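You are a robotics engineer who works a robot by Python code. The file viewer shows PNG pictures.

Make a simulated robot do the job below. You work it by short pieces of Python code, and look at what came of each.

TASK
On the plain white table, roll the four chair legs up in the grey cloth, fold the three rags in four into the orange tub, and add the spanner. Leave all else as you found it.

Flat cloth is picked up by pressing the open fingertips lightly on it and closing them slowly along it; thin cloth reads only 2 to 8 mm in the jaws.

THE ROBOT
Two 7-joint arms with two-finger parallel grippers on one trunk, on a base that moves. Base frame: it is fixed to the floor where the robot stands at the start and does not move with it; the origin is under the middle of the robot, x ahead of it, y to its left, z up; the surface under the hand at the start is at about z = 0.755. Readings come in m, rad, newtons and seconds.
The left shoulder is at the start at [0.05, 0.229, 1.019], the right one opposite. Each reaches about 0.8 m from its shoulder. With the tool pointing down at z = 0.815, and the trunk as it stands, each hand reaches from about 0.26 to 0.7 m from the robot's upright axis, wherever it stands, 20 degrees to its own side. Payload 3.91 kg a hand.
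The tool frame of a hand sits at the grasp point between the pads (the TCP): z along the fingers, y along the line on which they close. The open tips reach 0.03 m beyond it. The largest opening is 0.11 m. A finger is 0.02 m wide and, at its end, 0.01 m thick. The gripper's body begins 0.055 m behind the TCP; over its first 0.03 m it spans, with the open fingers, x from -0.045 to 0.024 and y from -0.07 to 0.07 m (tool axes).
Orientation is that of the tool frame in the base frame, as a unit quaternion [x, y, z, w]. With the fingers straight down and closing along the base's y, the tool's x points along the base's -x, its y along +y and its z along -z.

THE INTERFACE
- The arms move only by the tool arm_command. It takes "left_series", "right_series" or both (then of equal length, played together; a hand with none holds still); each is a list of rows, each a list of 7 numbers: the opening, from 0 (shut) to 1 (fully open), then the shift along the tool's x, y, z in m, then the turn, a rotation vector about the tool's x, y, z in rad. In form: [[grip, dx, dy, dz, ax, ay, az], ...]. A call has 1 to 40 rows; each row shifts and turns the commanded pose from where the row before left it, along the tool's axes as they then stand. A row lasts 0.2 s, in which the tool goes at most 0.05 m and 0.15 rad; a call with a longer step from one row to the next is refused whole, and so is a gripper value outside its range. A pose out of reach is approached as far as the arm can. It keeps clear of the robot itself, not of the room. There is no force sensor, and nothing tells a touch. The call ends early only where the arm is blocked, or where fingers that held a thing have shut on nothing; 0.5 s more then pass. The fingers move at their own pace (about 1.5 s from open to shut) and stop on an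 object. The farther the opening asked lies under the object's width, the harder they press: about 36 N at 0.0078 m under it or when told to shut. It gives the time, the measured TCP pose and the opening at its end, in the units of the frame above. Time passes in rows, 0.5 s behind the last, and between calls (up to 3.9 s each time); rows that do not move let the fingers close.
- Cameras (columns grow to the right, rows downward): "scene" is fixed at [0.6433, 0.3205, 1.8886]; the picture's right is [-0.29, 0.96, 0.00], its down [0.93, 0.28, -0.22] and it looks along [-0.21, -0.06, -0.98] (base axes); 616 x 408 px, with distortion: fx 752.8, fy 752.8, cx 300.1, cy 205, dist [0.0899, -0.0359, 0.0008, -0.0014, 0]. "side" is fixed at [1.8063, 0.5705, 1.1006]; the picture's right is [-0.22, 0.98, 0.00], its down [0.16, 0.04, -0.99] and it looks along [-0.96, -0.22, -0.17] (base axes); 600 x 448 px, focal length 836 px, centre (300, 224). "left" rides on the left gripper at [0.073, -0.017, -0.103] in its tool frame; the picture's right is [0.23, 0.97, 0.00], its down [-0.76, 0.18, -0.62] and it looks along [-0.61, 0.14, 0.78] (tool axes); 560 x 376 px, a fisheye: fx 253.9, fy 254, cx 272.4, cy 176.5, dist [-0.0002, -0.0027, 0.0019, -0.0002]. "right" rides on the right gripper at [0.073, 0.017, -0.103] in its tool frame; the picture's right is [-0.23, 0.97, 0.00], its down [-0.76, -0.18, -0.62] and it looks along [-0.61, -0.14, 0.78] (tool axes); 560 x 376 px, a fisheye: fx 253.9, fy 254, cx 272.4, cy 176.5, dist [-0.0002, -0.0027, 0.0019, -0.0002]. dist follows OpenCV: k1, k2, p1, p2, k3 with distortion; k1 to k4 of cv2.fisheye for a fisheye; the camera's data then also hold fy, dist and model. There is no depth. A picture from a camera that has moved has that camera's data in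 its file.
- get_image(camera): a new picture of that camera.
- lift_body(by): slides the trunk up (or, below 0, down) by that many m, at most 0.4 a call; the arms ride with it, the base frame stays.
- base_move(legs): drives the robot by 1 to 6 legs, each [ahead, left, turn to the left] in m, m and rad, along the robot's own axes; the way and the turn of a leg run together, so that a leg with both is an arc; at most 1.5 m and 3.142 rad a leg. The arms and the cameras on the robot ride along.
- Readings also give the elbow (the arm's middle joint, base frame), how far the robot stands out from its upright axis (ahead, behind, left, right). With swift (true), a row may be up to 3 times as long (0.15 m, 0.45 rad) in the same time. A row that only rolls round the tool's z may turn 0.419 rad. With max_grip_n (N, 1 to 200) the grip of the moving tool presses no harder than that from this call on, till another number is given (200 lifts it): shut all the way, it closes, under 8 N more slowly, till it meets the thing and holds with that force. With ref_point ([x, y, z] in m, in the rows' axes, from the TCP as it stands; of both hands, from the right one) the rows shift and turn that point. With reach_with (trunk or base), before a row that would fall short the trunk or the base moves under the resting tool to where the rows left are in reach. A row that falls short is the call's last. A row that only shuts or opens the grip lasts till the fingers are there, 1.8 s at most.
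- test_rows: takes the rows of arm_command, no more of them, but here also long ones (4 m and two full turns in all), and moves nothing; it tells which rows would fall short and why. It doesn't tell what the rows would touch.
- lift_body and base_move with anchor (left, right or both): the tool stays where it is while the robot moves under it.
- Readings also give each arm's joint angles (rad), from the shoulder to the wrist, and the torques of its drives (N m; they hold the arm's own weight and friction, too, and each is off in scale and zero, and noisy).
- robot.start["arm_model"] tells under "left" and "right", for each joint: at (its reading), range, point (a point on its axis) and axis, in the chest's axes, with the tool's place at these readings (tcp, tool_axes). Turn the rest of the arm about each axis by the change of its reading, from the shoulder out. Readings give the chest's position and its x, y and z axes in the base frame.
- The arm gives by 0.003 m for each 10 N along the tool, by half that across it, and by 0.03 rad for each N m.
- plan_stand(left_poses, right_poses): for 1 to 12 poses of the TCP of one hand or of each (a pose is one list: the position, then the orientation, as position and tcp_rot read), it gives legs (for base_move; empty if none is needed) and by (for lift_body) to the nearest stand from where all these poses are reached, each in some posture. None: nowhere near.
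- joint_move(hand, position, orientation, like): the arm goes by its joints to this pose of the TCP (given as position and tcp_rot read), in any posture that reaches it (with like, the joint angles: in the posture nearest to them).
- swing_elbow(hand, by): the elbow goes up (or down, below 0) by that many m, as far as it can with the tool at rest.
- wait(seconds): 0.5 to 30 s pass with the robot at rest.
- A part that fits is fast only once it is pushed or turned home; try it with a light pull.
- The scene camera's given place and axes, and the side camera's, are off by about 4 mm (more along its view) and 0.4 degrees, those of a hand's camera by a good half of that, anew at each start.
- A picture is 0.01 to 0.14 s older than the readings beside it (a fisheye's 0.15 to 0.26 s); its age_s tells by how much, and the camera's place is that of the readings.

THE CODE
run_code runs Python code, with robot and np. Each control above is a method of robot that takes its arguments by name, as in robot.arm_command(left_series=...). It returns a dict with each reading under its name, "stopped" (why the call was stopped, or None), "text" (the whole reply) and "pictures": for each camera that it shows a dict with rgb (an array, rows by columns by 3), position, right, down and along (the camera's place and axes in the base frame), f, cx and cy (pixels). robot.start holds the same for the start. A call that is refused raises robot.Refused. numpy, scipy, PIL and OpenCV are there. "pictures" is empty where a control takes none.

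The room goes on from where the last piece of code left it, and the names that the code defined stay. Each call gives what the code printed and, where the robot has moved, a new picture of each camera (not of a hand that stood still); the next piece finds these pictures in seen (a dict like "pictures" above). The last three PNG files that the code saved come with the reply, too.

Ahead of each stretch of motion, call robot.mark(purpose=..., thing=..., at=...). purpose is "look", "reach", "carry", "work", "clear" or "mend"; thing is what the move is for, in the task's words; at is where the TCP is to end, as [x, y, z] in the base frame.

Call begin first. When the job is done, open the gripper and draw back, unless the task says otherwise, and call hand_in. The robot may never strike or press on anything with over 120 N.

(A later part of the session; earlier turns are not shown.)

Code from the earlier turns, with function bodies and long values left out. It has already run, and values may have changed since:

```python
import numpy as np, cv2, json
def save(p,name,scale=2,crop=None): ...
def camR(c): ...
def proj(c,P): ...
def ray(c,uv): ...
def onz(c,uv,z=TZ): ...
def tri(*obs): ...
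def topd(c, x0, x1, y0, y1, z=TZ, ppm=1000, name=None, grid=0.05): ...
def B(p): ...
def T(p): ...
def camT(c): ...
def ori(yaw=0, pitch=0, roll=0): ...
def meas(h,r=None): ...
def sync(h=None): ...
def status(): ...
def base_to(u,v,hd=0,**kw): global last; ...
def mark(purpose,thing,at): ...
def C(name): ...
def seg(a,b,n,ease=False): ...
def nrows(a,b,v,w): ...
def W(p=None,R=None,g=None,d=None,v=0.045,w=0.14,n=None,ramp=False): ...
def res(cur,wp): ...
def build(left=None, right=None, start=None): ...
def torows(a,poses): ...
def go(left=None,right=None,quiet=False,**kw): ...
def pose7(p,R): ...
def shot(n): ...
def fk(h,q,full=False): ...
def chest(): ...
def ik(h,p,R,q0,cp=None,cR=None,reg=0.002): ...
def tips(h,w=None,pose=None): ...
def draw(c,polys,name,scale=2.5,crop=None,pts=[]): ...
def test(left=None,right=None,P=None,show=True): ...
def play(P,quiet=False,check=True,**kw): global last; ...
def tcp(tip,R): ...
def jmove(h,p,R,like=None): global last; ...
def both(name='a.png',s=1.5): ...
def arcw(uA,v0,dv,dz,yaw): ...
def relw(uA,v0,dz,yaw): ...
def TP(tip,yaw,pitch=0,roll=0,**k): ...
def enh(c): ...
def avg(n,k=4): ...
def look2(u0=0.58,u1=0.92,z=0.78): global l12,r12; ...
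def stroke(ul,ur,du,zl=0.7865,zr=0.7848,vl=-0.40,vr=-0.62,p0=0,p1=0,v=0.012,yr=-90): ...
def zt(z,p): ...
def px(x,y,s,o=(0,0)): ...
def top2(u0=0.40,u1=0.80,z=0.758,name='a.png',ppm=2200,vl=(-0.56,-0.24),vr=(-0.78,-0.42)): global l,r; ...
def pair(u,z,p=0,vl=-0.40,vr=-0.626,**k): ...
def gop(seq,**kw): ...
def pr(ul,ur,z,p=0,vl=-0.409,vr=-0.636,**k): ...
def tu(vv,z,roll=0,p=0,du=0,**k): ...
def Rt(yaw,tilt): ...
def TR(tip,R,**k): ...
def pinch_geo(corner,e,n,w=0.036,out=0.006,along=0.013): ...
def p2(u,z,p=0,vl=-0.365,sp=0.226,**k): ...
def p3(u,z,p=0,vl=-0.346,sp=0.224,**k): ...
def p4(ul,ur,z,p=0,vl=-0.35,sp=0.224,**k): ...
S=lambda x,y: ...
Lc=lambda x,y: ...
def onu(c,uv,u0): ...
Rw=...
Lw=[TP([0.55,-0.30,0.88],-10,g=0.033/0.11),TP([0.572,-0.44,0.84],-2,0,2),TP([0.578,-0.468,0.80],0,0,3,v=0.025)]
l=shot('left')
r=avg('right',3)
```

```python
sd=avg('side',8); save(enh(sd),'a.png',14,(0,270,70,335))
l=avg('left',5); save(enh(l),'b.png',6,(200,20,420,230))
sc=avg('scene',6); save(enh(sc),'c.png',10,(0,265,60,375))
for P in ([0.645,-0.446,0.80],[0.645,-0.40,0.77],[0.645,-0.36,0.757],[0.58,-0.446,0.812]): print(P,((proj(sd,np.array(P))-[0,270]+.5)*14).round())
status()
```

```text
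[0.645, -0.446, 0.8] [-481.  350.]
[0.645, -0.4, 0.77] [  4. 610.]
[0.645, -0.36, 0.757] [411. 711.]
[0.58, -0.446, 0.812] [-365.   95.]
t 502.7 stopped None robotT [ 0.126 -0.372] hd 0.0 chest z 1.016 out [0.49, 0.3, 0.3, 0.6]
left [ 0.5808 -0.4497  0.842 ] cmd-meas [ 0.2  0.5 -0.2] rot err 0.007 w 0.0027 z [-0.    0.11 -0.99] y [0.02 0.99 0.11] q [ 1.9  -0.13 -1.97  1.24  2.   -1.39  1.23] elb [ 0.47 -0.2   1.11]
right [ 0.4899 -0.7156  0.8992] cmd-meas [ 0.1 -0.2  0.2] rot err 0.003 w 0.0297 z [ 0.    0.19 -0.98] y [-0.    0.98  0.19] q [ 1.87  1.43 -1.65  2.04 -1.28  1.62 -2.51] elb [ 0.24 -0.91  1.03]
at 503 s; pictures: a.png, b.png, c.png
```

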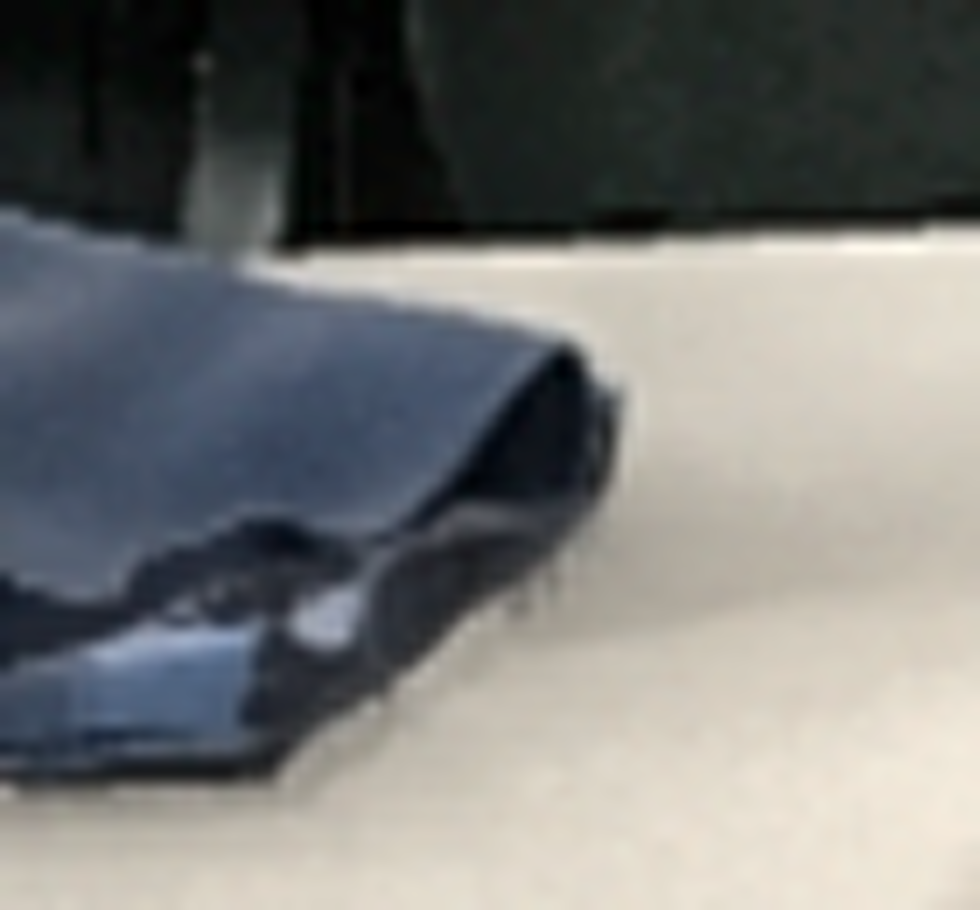

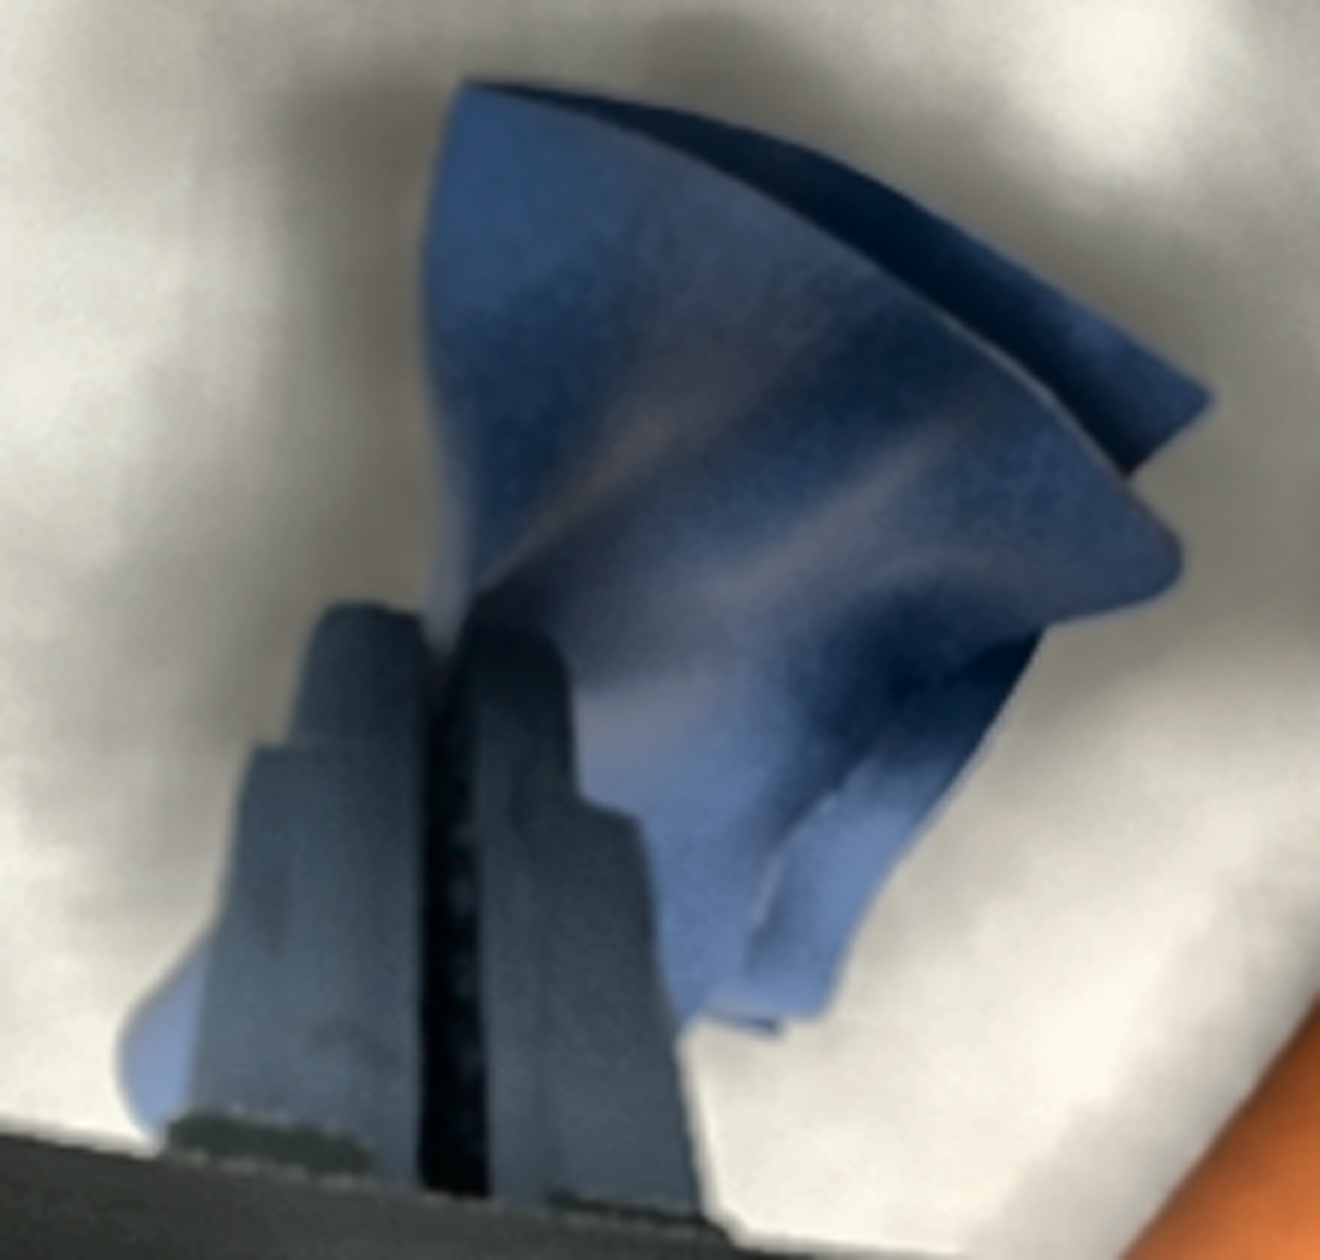

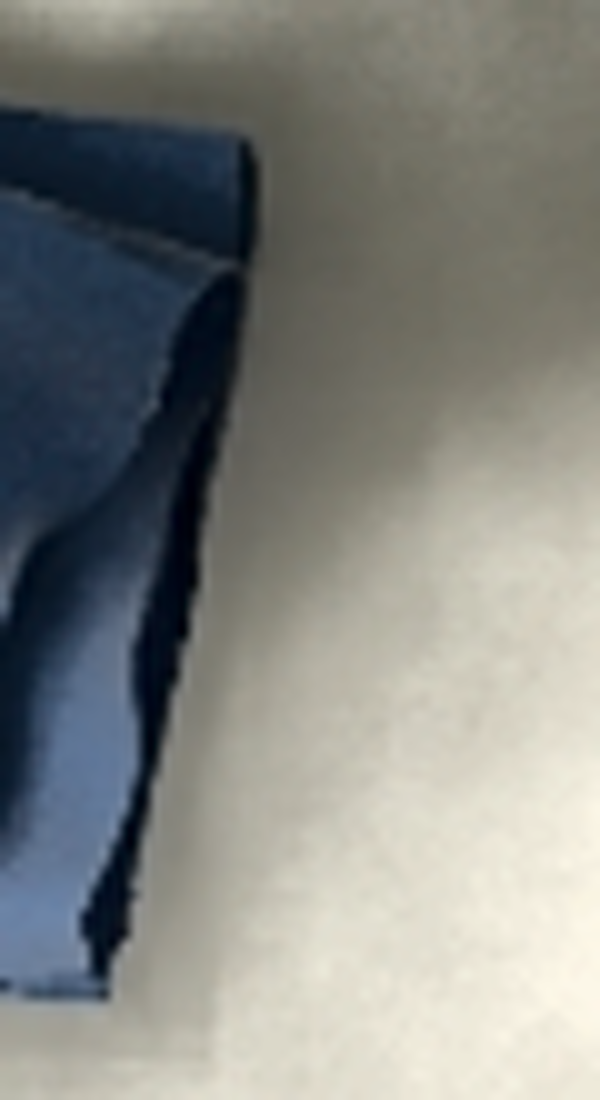

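```python
mark('mend','blue rag',[0.58,-0.472,0.81])
go([TP([0.580,-0.455,0.785],-1,0,9,v=0.016),TP([0.580,-0.459,0.768],-1,0,9,v=0.01),TP([0.580,-0.468,0.770],-1,0,6,g=0.026/0.11,n=3,ramp=True),TP([0.580,-0.472,0.782],-1,0,5.5,g=0.044/0.11,n=2,ramp=True)])
top2(0.46,0.70,z=0.764,name='a.png',ppm=3000,vl=(-0.55,-0.32),vr=(-0.55,-0.32))
save(enh(l),'b.png',3)
save(enh(avg('side',4)),'c.png',10,(0,260,80,335))
```

```text
t 505.1 stopped None robotT [ 0.126 -0.372] hd 0.0 chest z 1.0151 out [0.49, 0.3, 0.3, 0.6]
left [ 0.5795 -0.4749  0.812 ] cmd-meas [ 0.5  0.  -0.1] rot err 0.005 w 0.0443 z [ 0.   0.1 -1. ] y [0.02 1.   0.1 ] q [ 1.83 -0.21 -1.99  1.16  1.98 -1.35  1.24] elb [ 0.47 -0.23  1.08]
right [ 0.4899 -0.7154  0.8992] cmd-meas [ 0.1 -0.3  0.2] rot err 0.003 w 0.0297 z [ 0.    0.19 -0.98] y [-0.    0.98  0.19] q [ 1.87  1.43 -1.65  2.04 -1.28  1.63 -2.51] elb [ 0.24 -0.91  1.03]
at 505 s; pictures: scene, left, side, a.png, b.png, c.png
```

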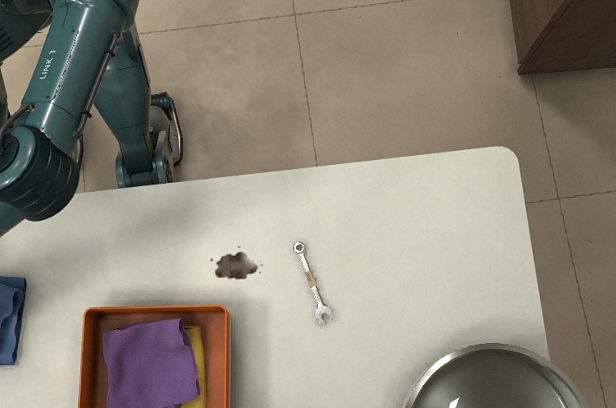

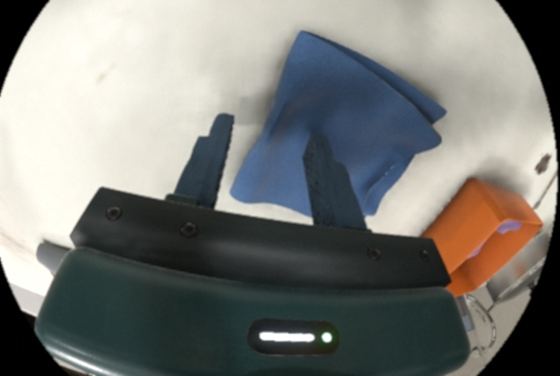

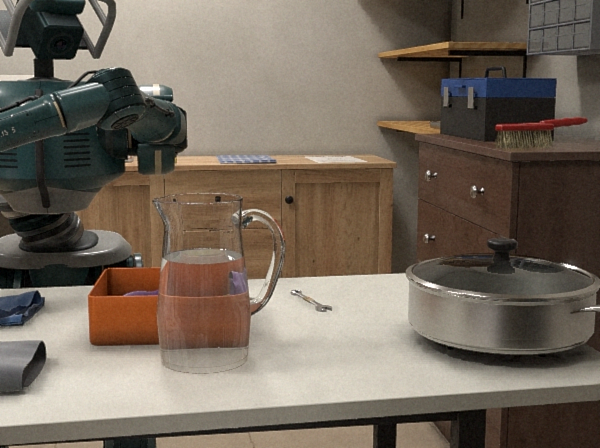

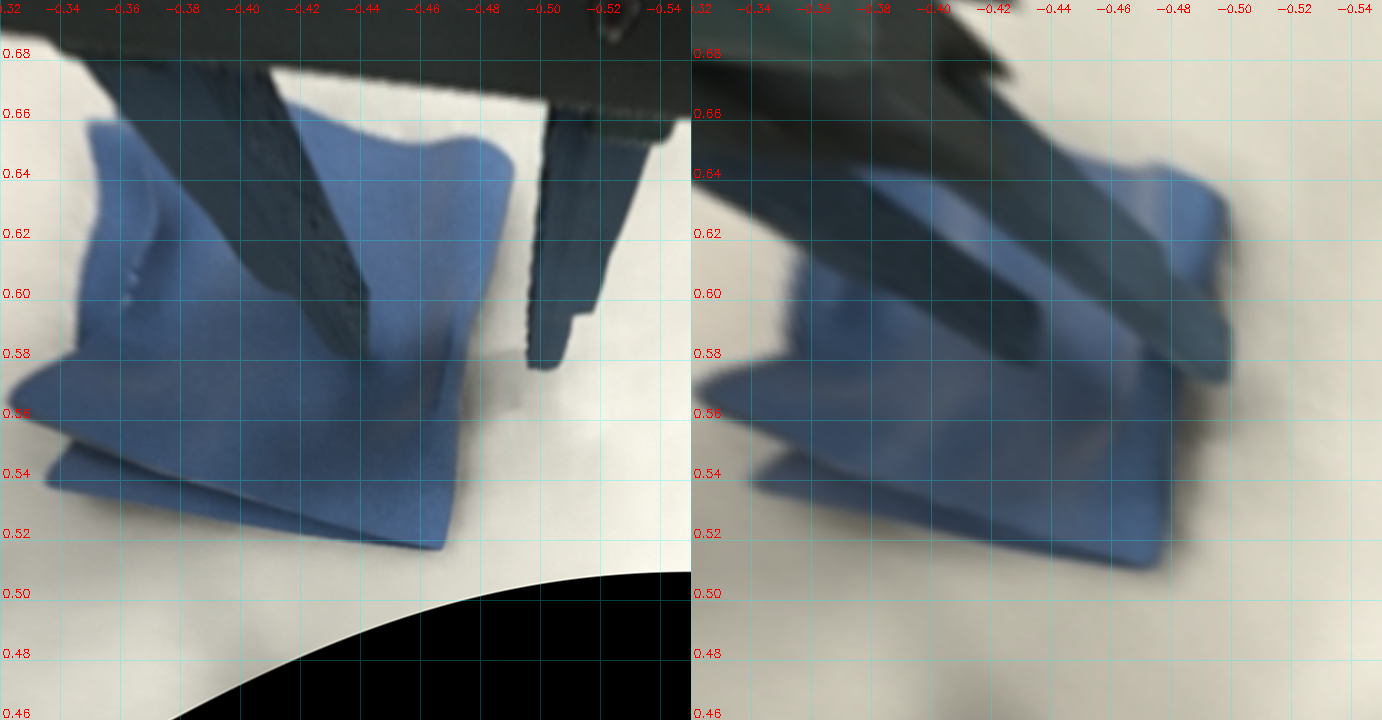

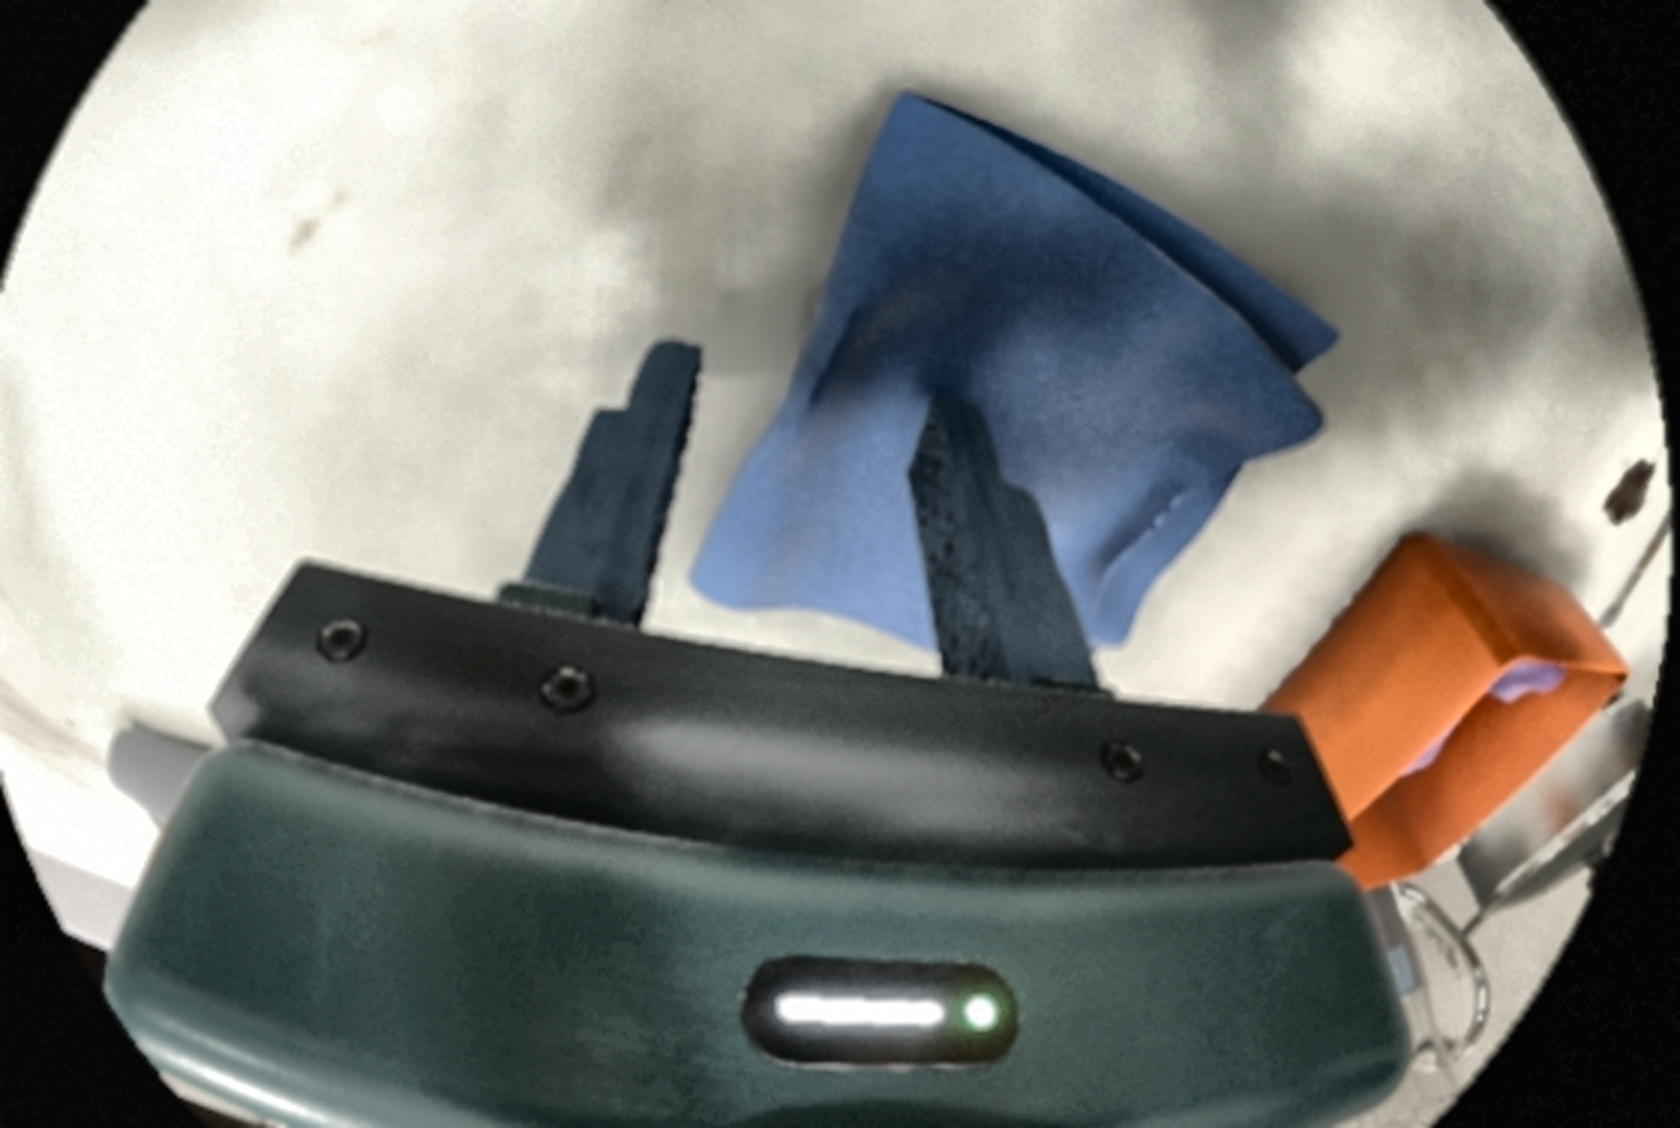

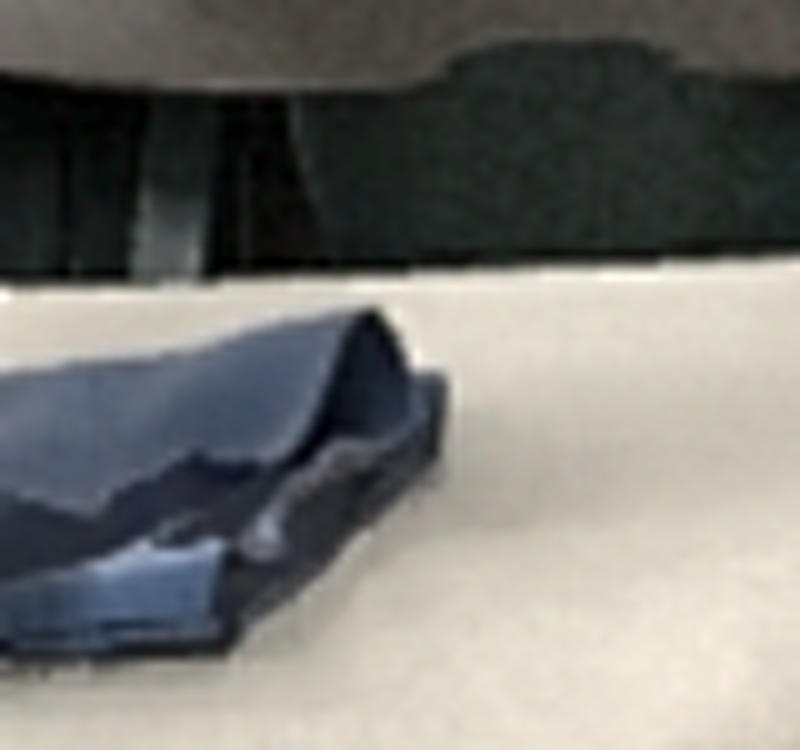

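```python
sc=avg('scene',8); save(enh(sc),'a.png',10,(0,265,60,375))
sd=avg('side',8); save(enh(sd),'c.png',14,(0,270,70,335))
l=avg('left',6); save(enh(l),'b.png',6,(215,20,455,230))
r=avg('right',5)
```

```text
at 505 s; pictures: a.png, c.png, b.png
```

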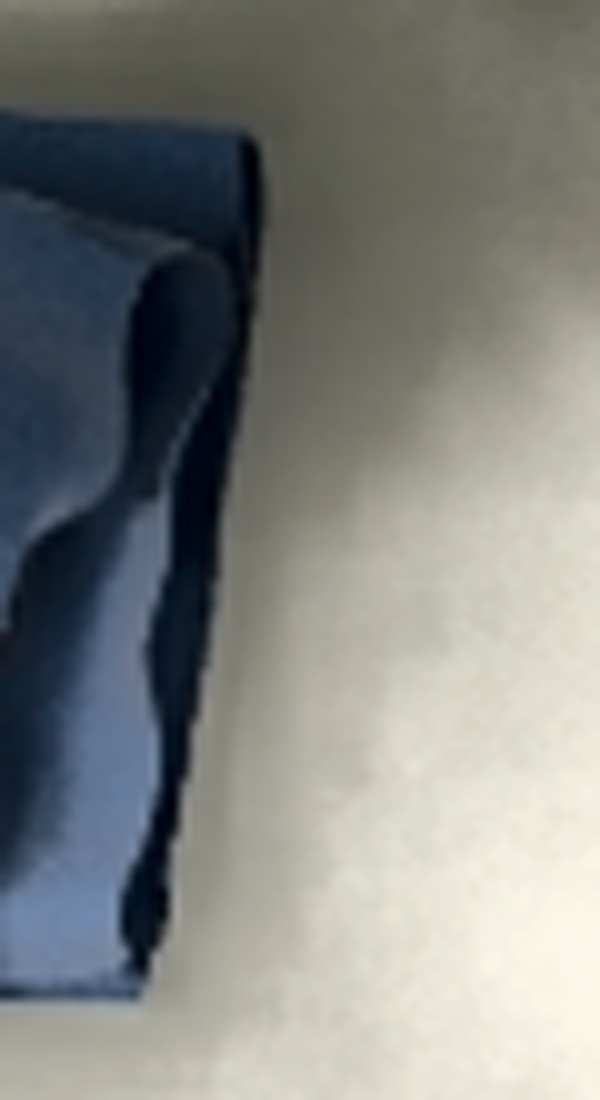

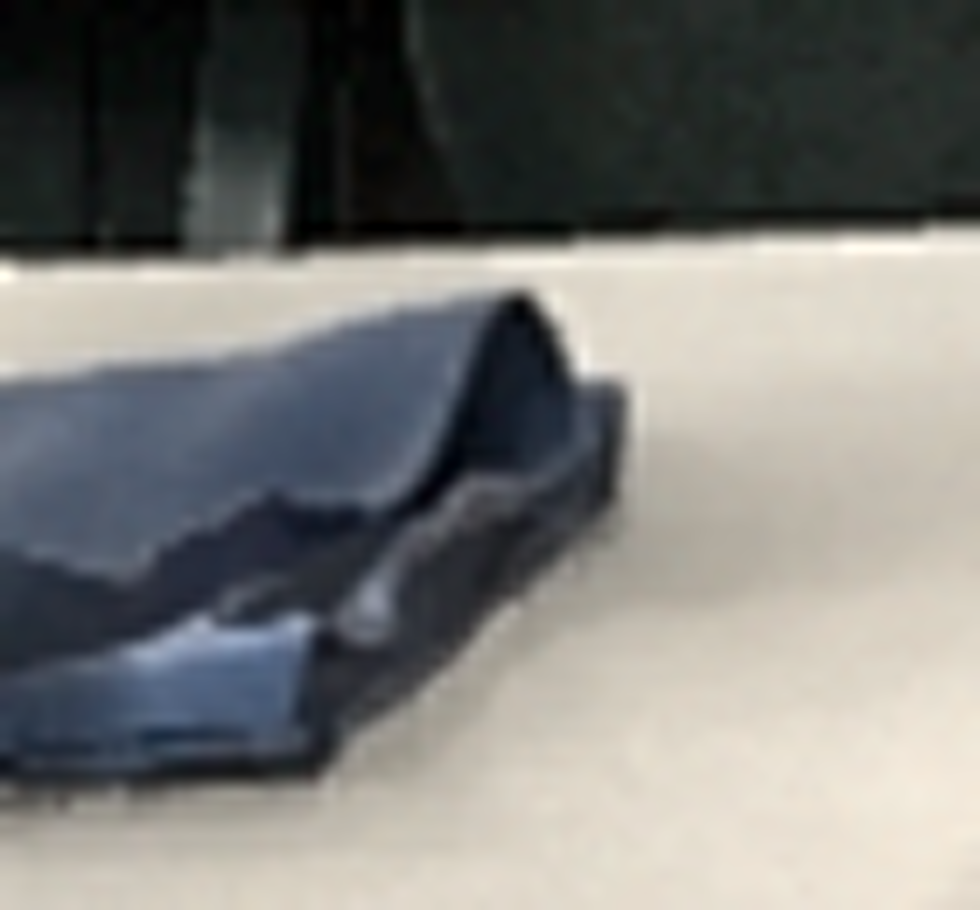

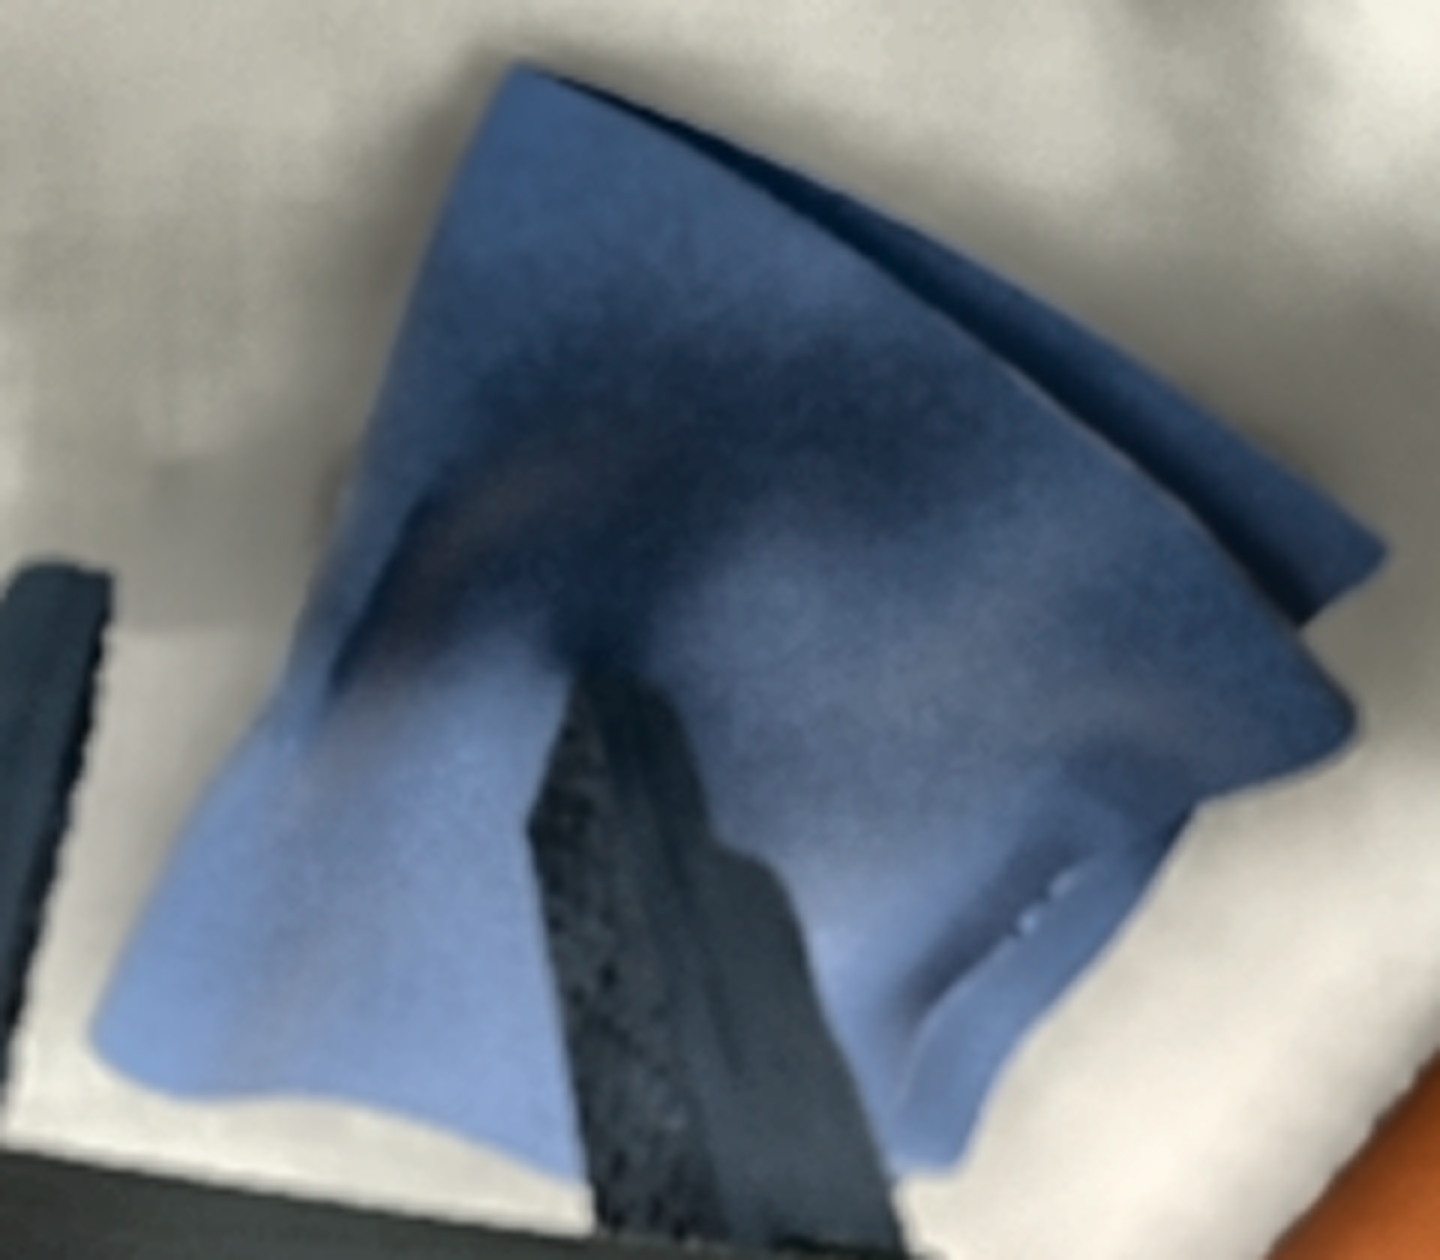

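```python
mark('mend','blue rag',[0.586,-0.46,0.79])
go([TP([0.583,-0.474,0.769],-8,0,5.5,v=0.01),TP([0.5835,-0.472,0.762],-10,0,5.5,v=0.005),TP([0.586,-0.457,0.762],-10,0,5.5,v=0.005)])
l=avg('left',4); save(enh(l),'b.png',5,(190,20,470,240))
topd(l,0.48,0.70,-0.53,-0.30,z=0.762,ppm=4000,grid=0.02,name='a.png')
sd=avg('side',6); save(enh(sd),'c.png',12,(0,270,70,335))
```

```text
t 507.0 stopped None robotT [ 0.126 -0.372] hd 0.0 chest z 1.0167 out [0.5, 0.3, 0.3, 0.6]
left [ 0.5853 -0.4591  0.7919] cmd-meas [ 0.7 -0.8 -0. ] rot err 0.004 w 0.0443 z [ 0.   0.1 -1. ] y [0.17 0.98 0.1 ] q [ 1.8  -0.17 -2.02  1.19  1.94 -1.32  1.07] elb [ 0.47 -0.22  1.08]
right [ 0.4899 -0.7154  0.8992] cmd-meas [ 0.1 -0.3  0.2] rot err 0.003 w 0.0297 z [ 0.    0.19 -0.98] y [-0.    0.98  0.19] q [ 1.86  1.43 -1.65  2.04 -1.28  1.62 -2.51] elb [ 0.24 -0.91  1.03]
at 507 s; pictures: scene, left, side, b.png, a.png, c.png
```

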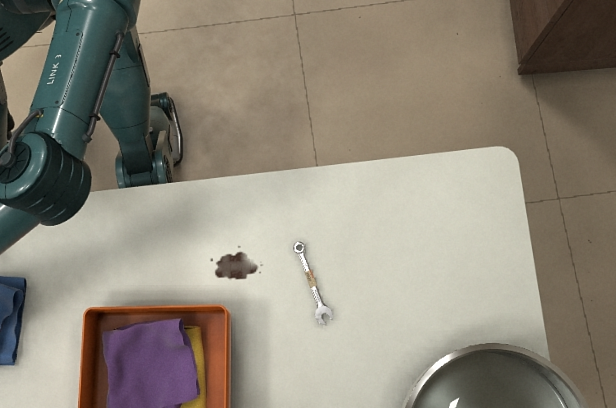

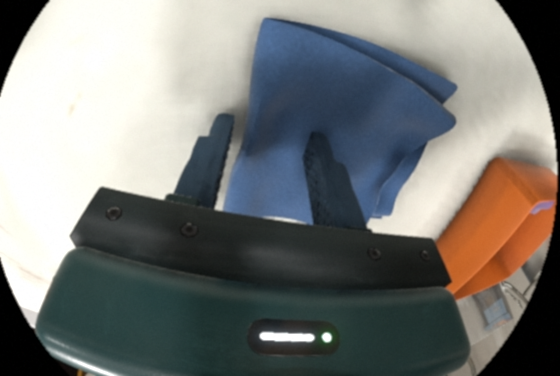

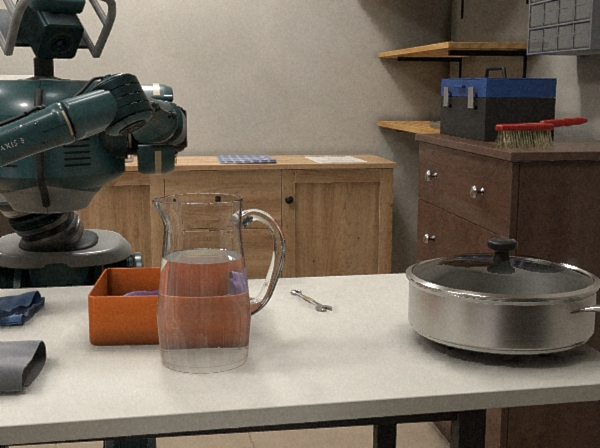

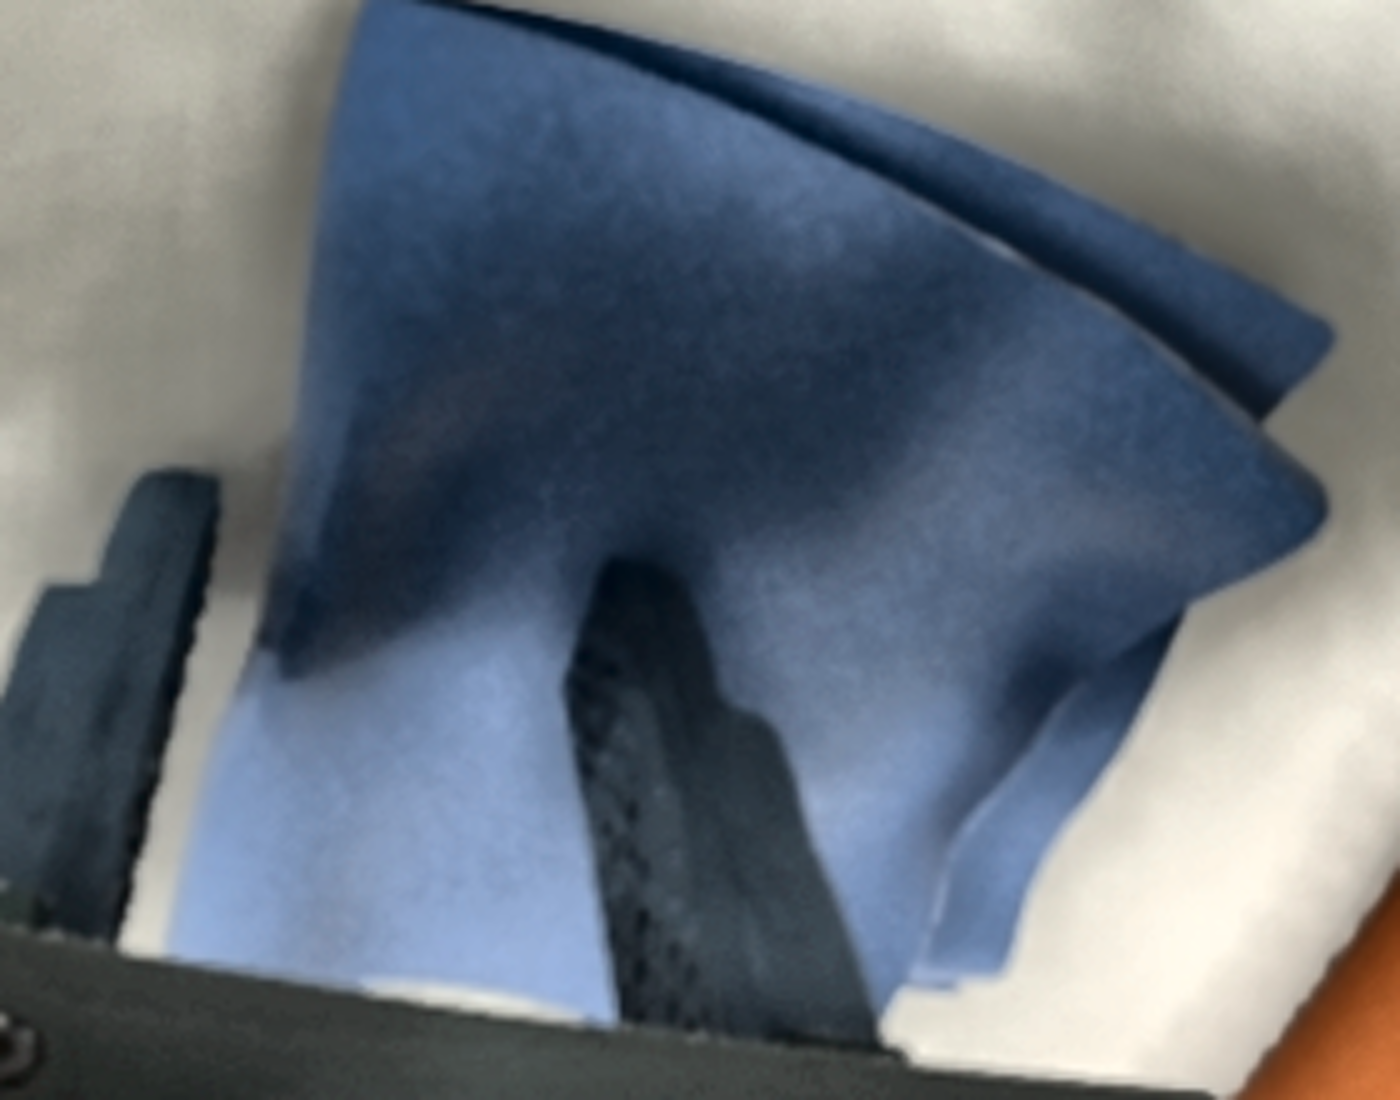

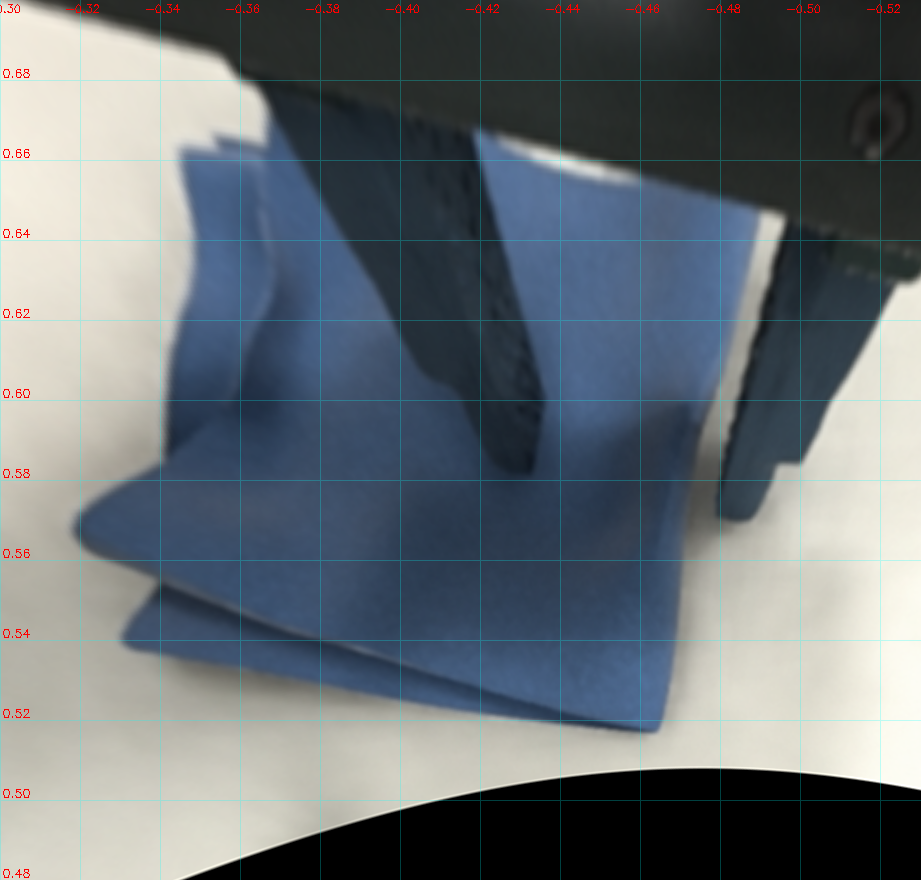

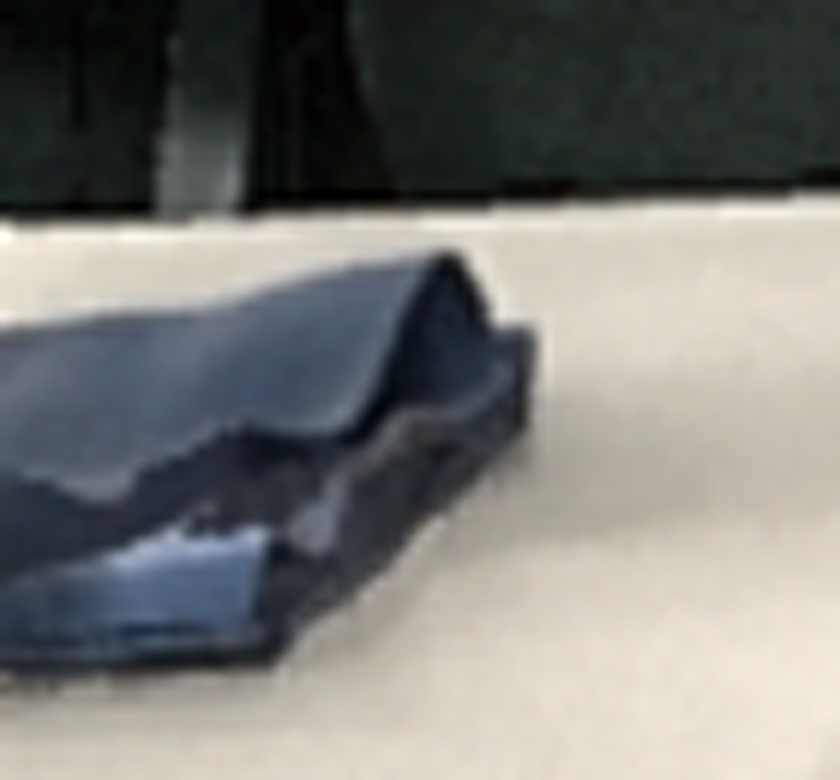

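```python
mark('reach','blue rag',[0.589,-0.447,0.789])
go([TP([0.586,-0.457,0.7583],-10,0,5.5,v=0.004),TP([0.5872,-0.450,0.7585],-10,0,7.5,g=0.03/0.11,n=2,ramp=True),TP([0.5883,-0.444,0.7588],-10,0,11,g=0.018/0.11,n=2,ramp=True)])
l=shot('left'); save(enh(l),'a.png',4,(150,10,470,240))
go([TP([0.589,-0.439,0.7594],-10,0,16,g=0,n=4,ramp=True),W(n=2)])
l=shot('left'); save(enh(l),'b.png',4,(150,10,470,240))
r=avg('right',3); save(enh(r),'c.png',7,(400,40,540,180))
```

```text
t 508.2 stopped None robotT [ 0.126 -0.372] hd 0.0 chest z 1.0168 out [0.5, 0.3, 0.3, 0.6]
left [ 0.5871 -0.4542  0.7923] cmd-meas [ 1.2  4.5 -4.1] rot err 0.019 w 0.0182 z [ 0.01  0.17 -0.98] y [0.18 0.97 0.17] q [ 1.79 -0.21 -2.04  1.14  1.94 -1.38  1.06] elb [ 0.47 -0.23  1.07]
right [ 0.4893 -0.716   0.8991] cmd-meas [0.7 0.3 0.3] rot err 0.003 w 0.0297 z [ 0.    0.19 -0.98] y [0.   0.98 0.19] q [ 1.86  1.43 -1.65  2.04 -1.28  1.62 -2.51] elb [ 0.24 -0.91  1.03]
t 509.7 stopped None robotT [ 0.126 -0.372] hd 0.0 chest z 1.0168 out [0.5, 0.3, 0.3, 0.6]
left [ 0.5883 -0.4486  0.7916] cmd-meas [ 0.7  1.4 -3.4] rot err 0.009 w 0.004 z [ 0.01  0.27 -0.96] y [0.17 0.95 0.27] q [ 1.79 -0.26 -2.06  1.07  1.94 -1.47  1.04] elb [ 0.47 -0.24  1.07]
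right [ 0.4895 -0.7156  0.8993] cmd-meas [ 0.5 -0.1  0.1] rot err 0.003 w 0.0297 z [ 0.    0.19 -0.98] y [-0.    0.98  0.19] q [ 1.86  1.43 -1.65  2.04 -1.28  1.62 -2.51] elb [ 0.24 -0.91  1.03]
at 510 s; pictures: scene, left, side, a.png, b.png, c.png
```

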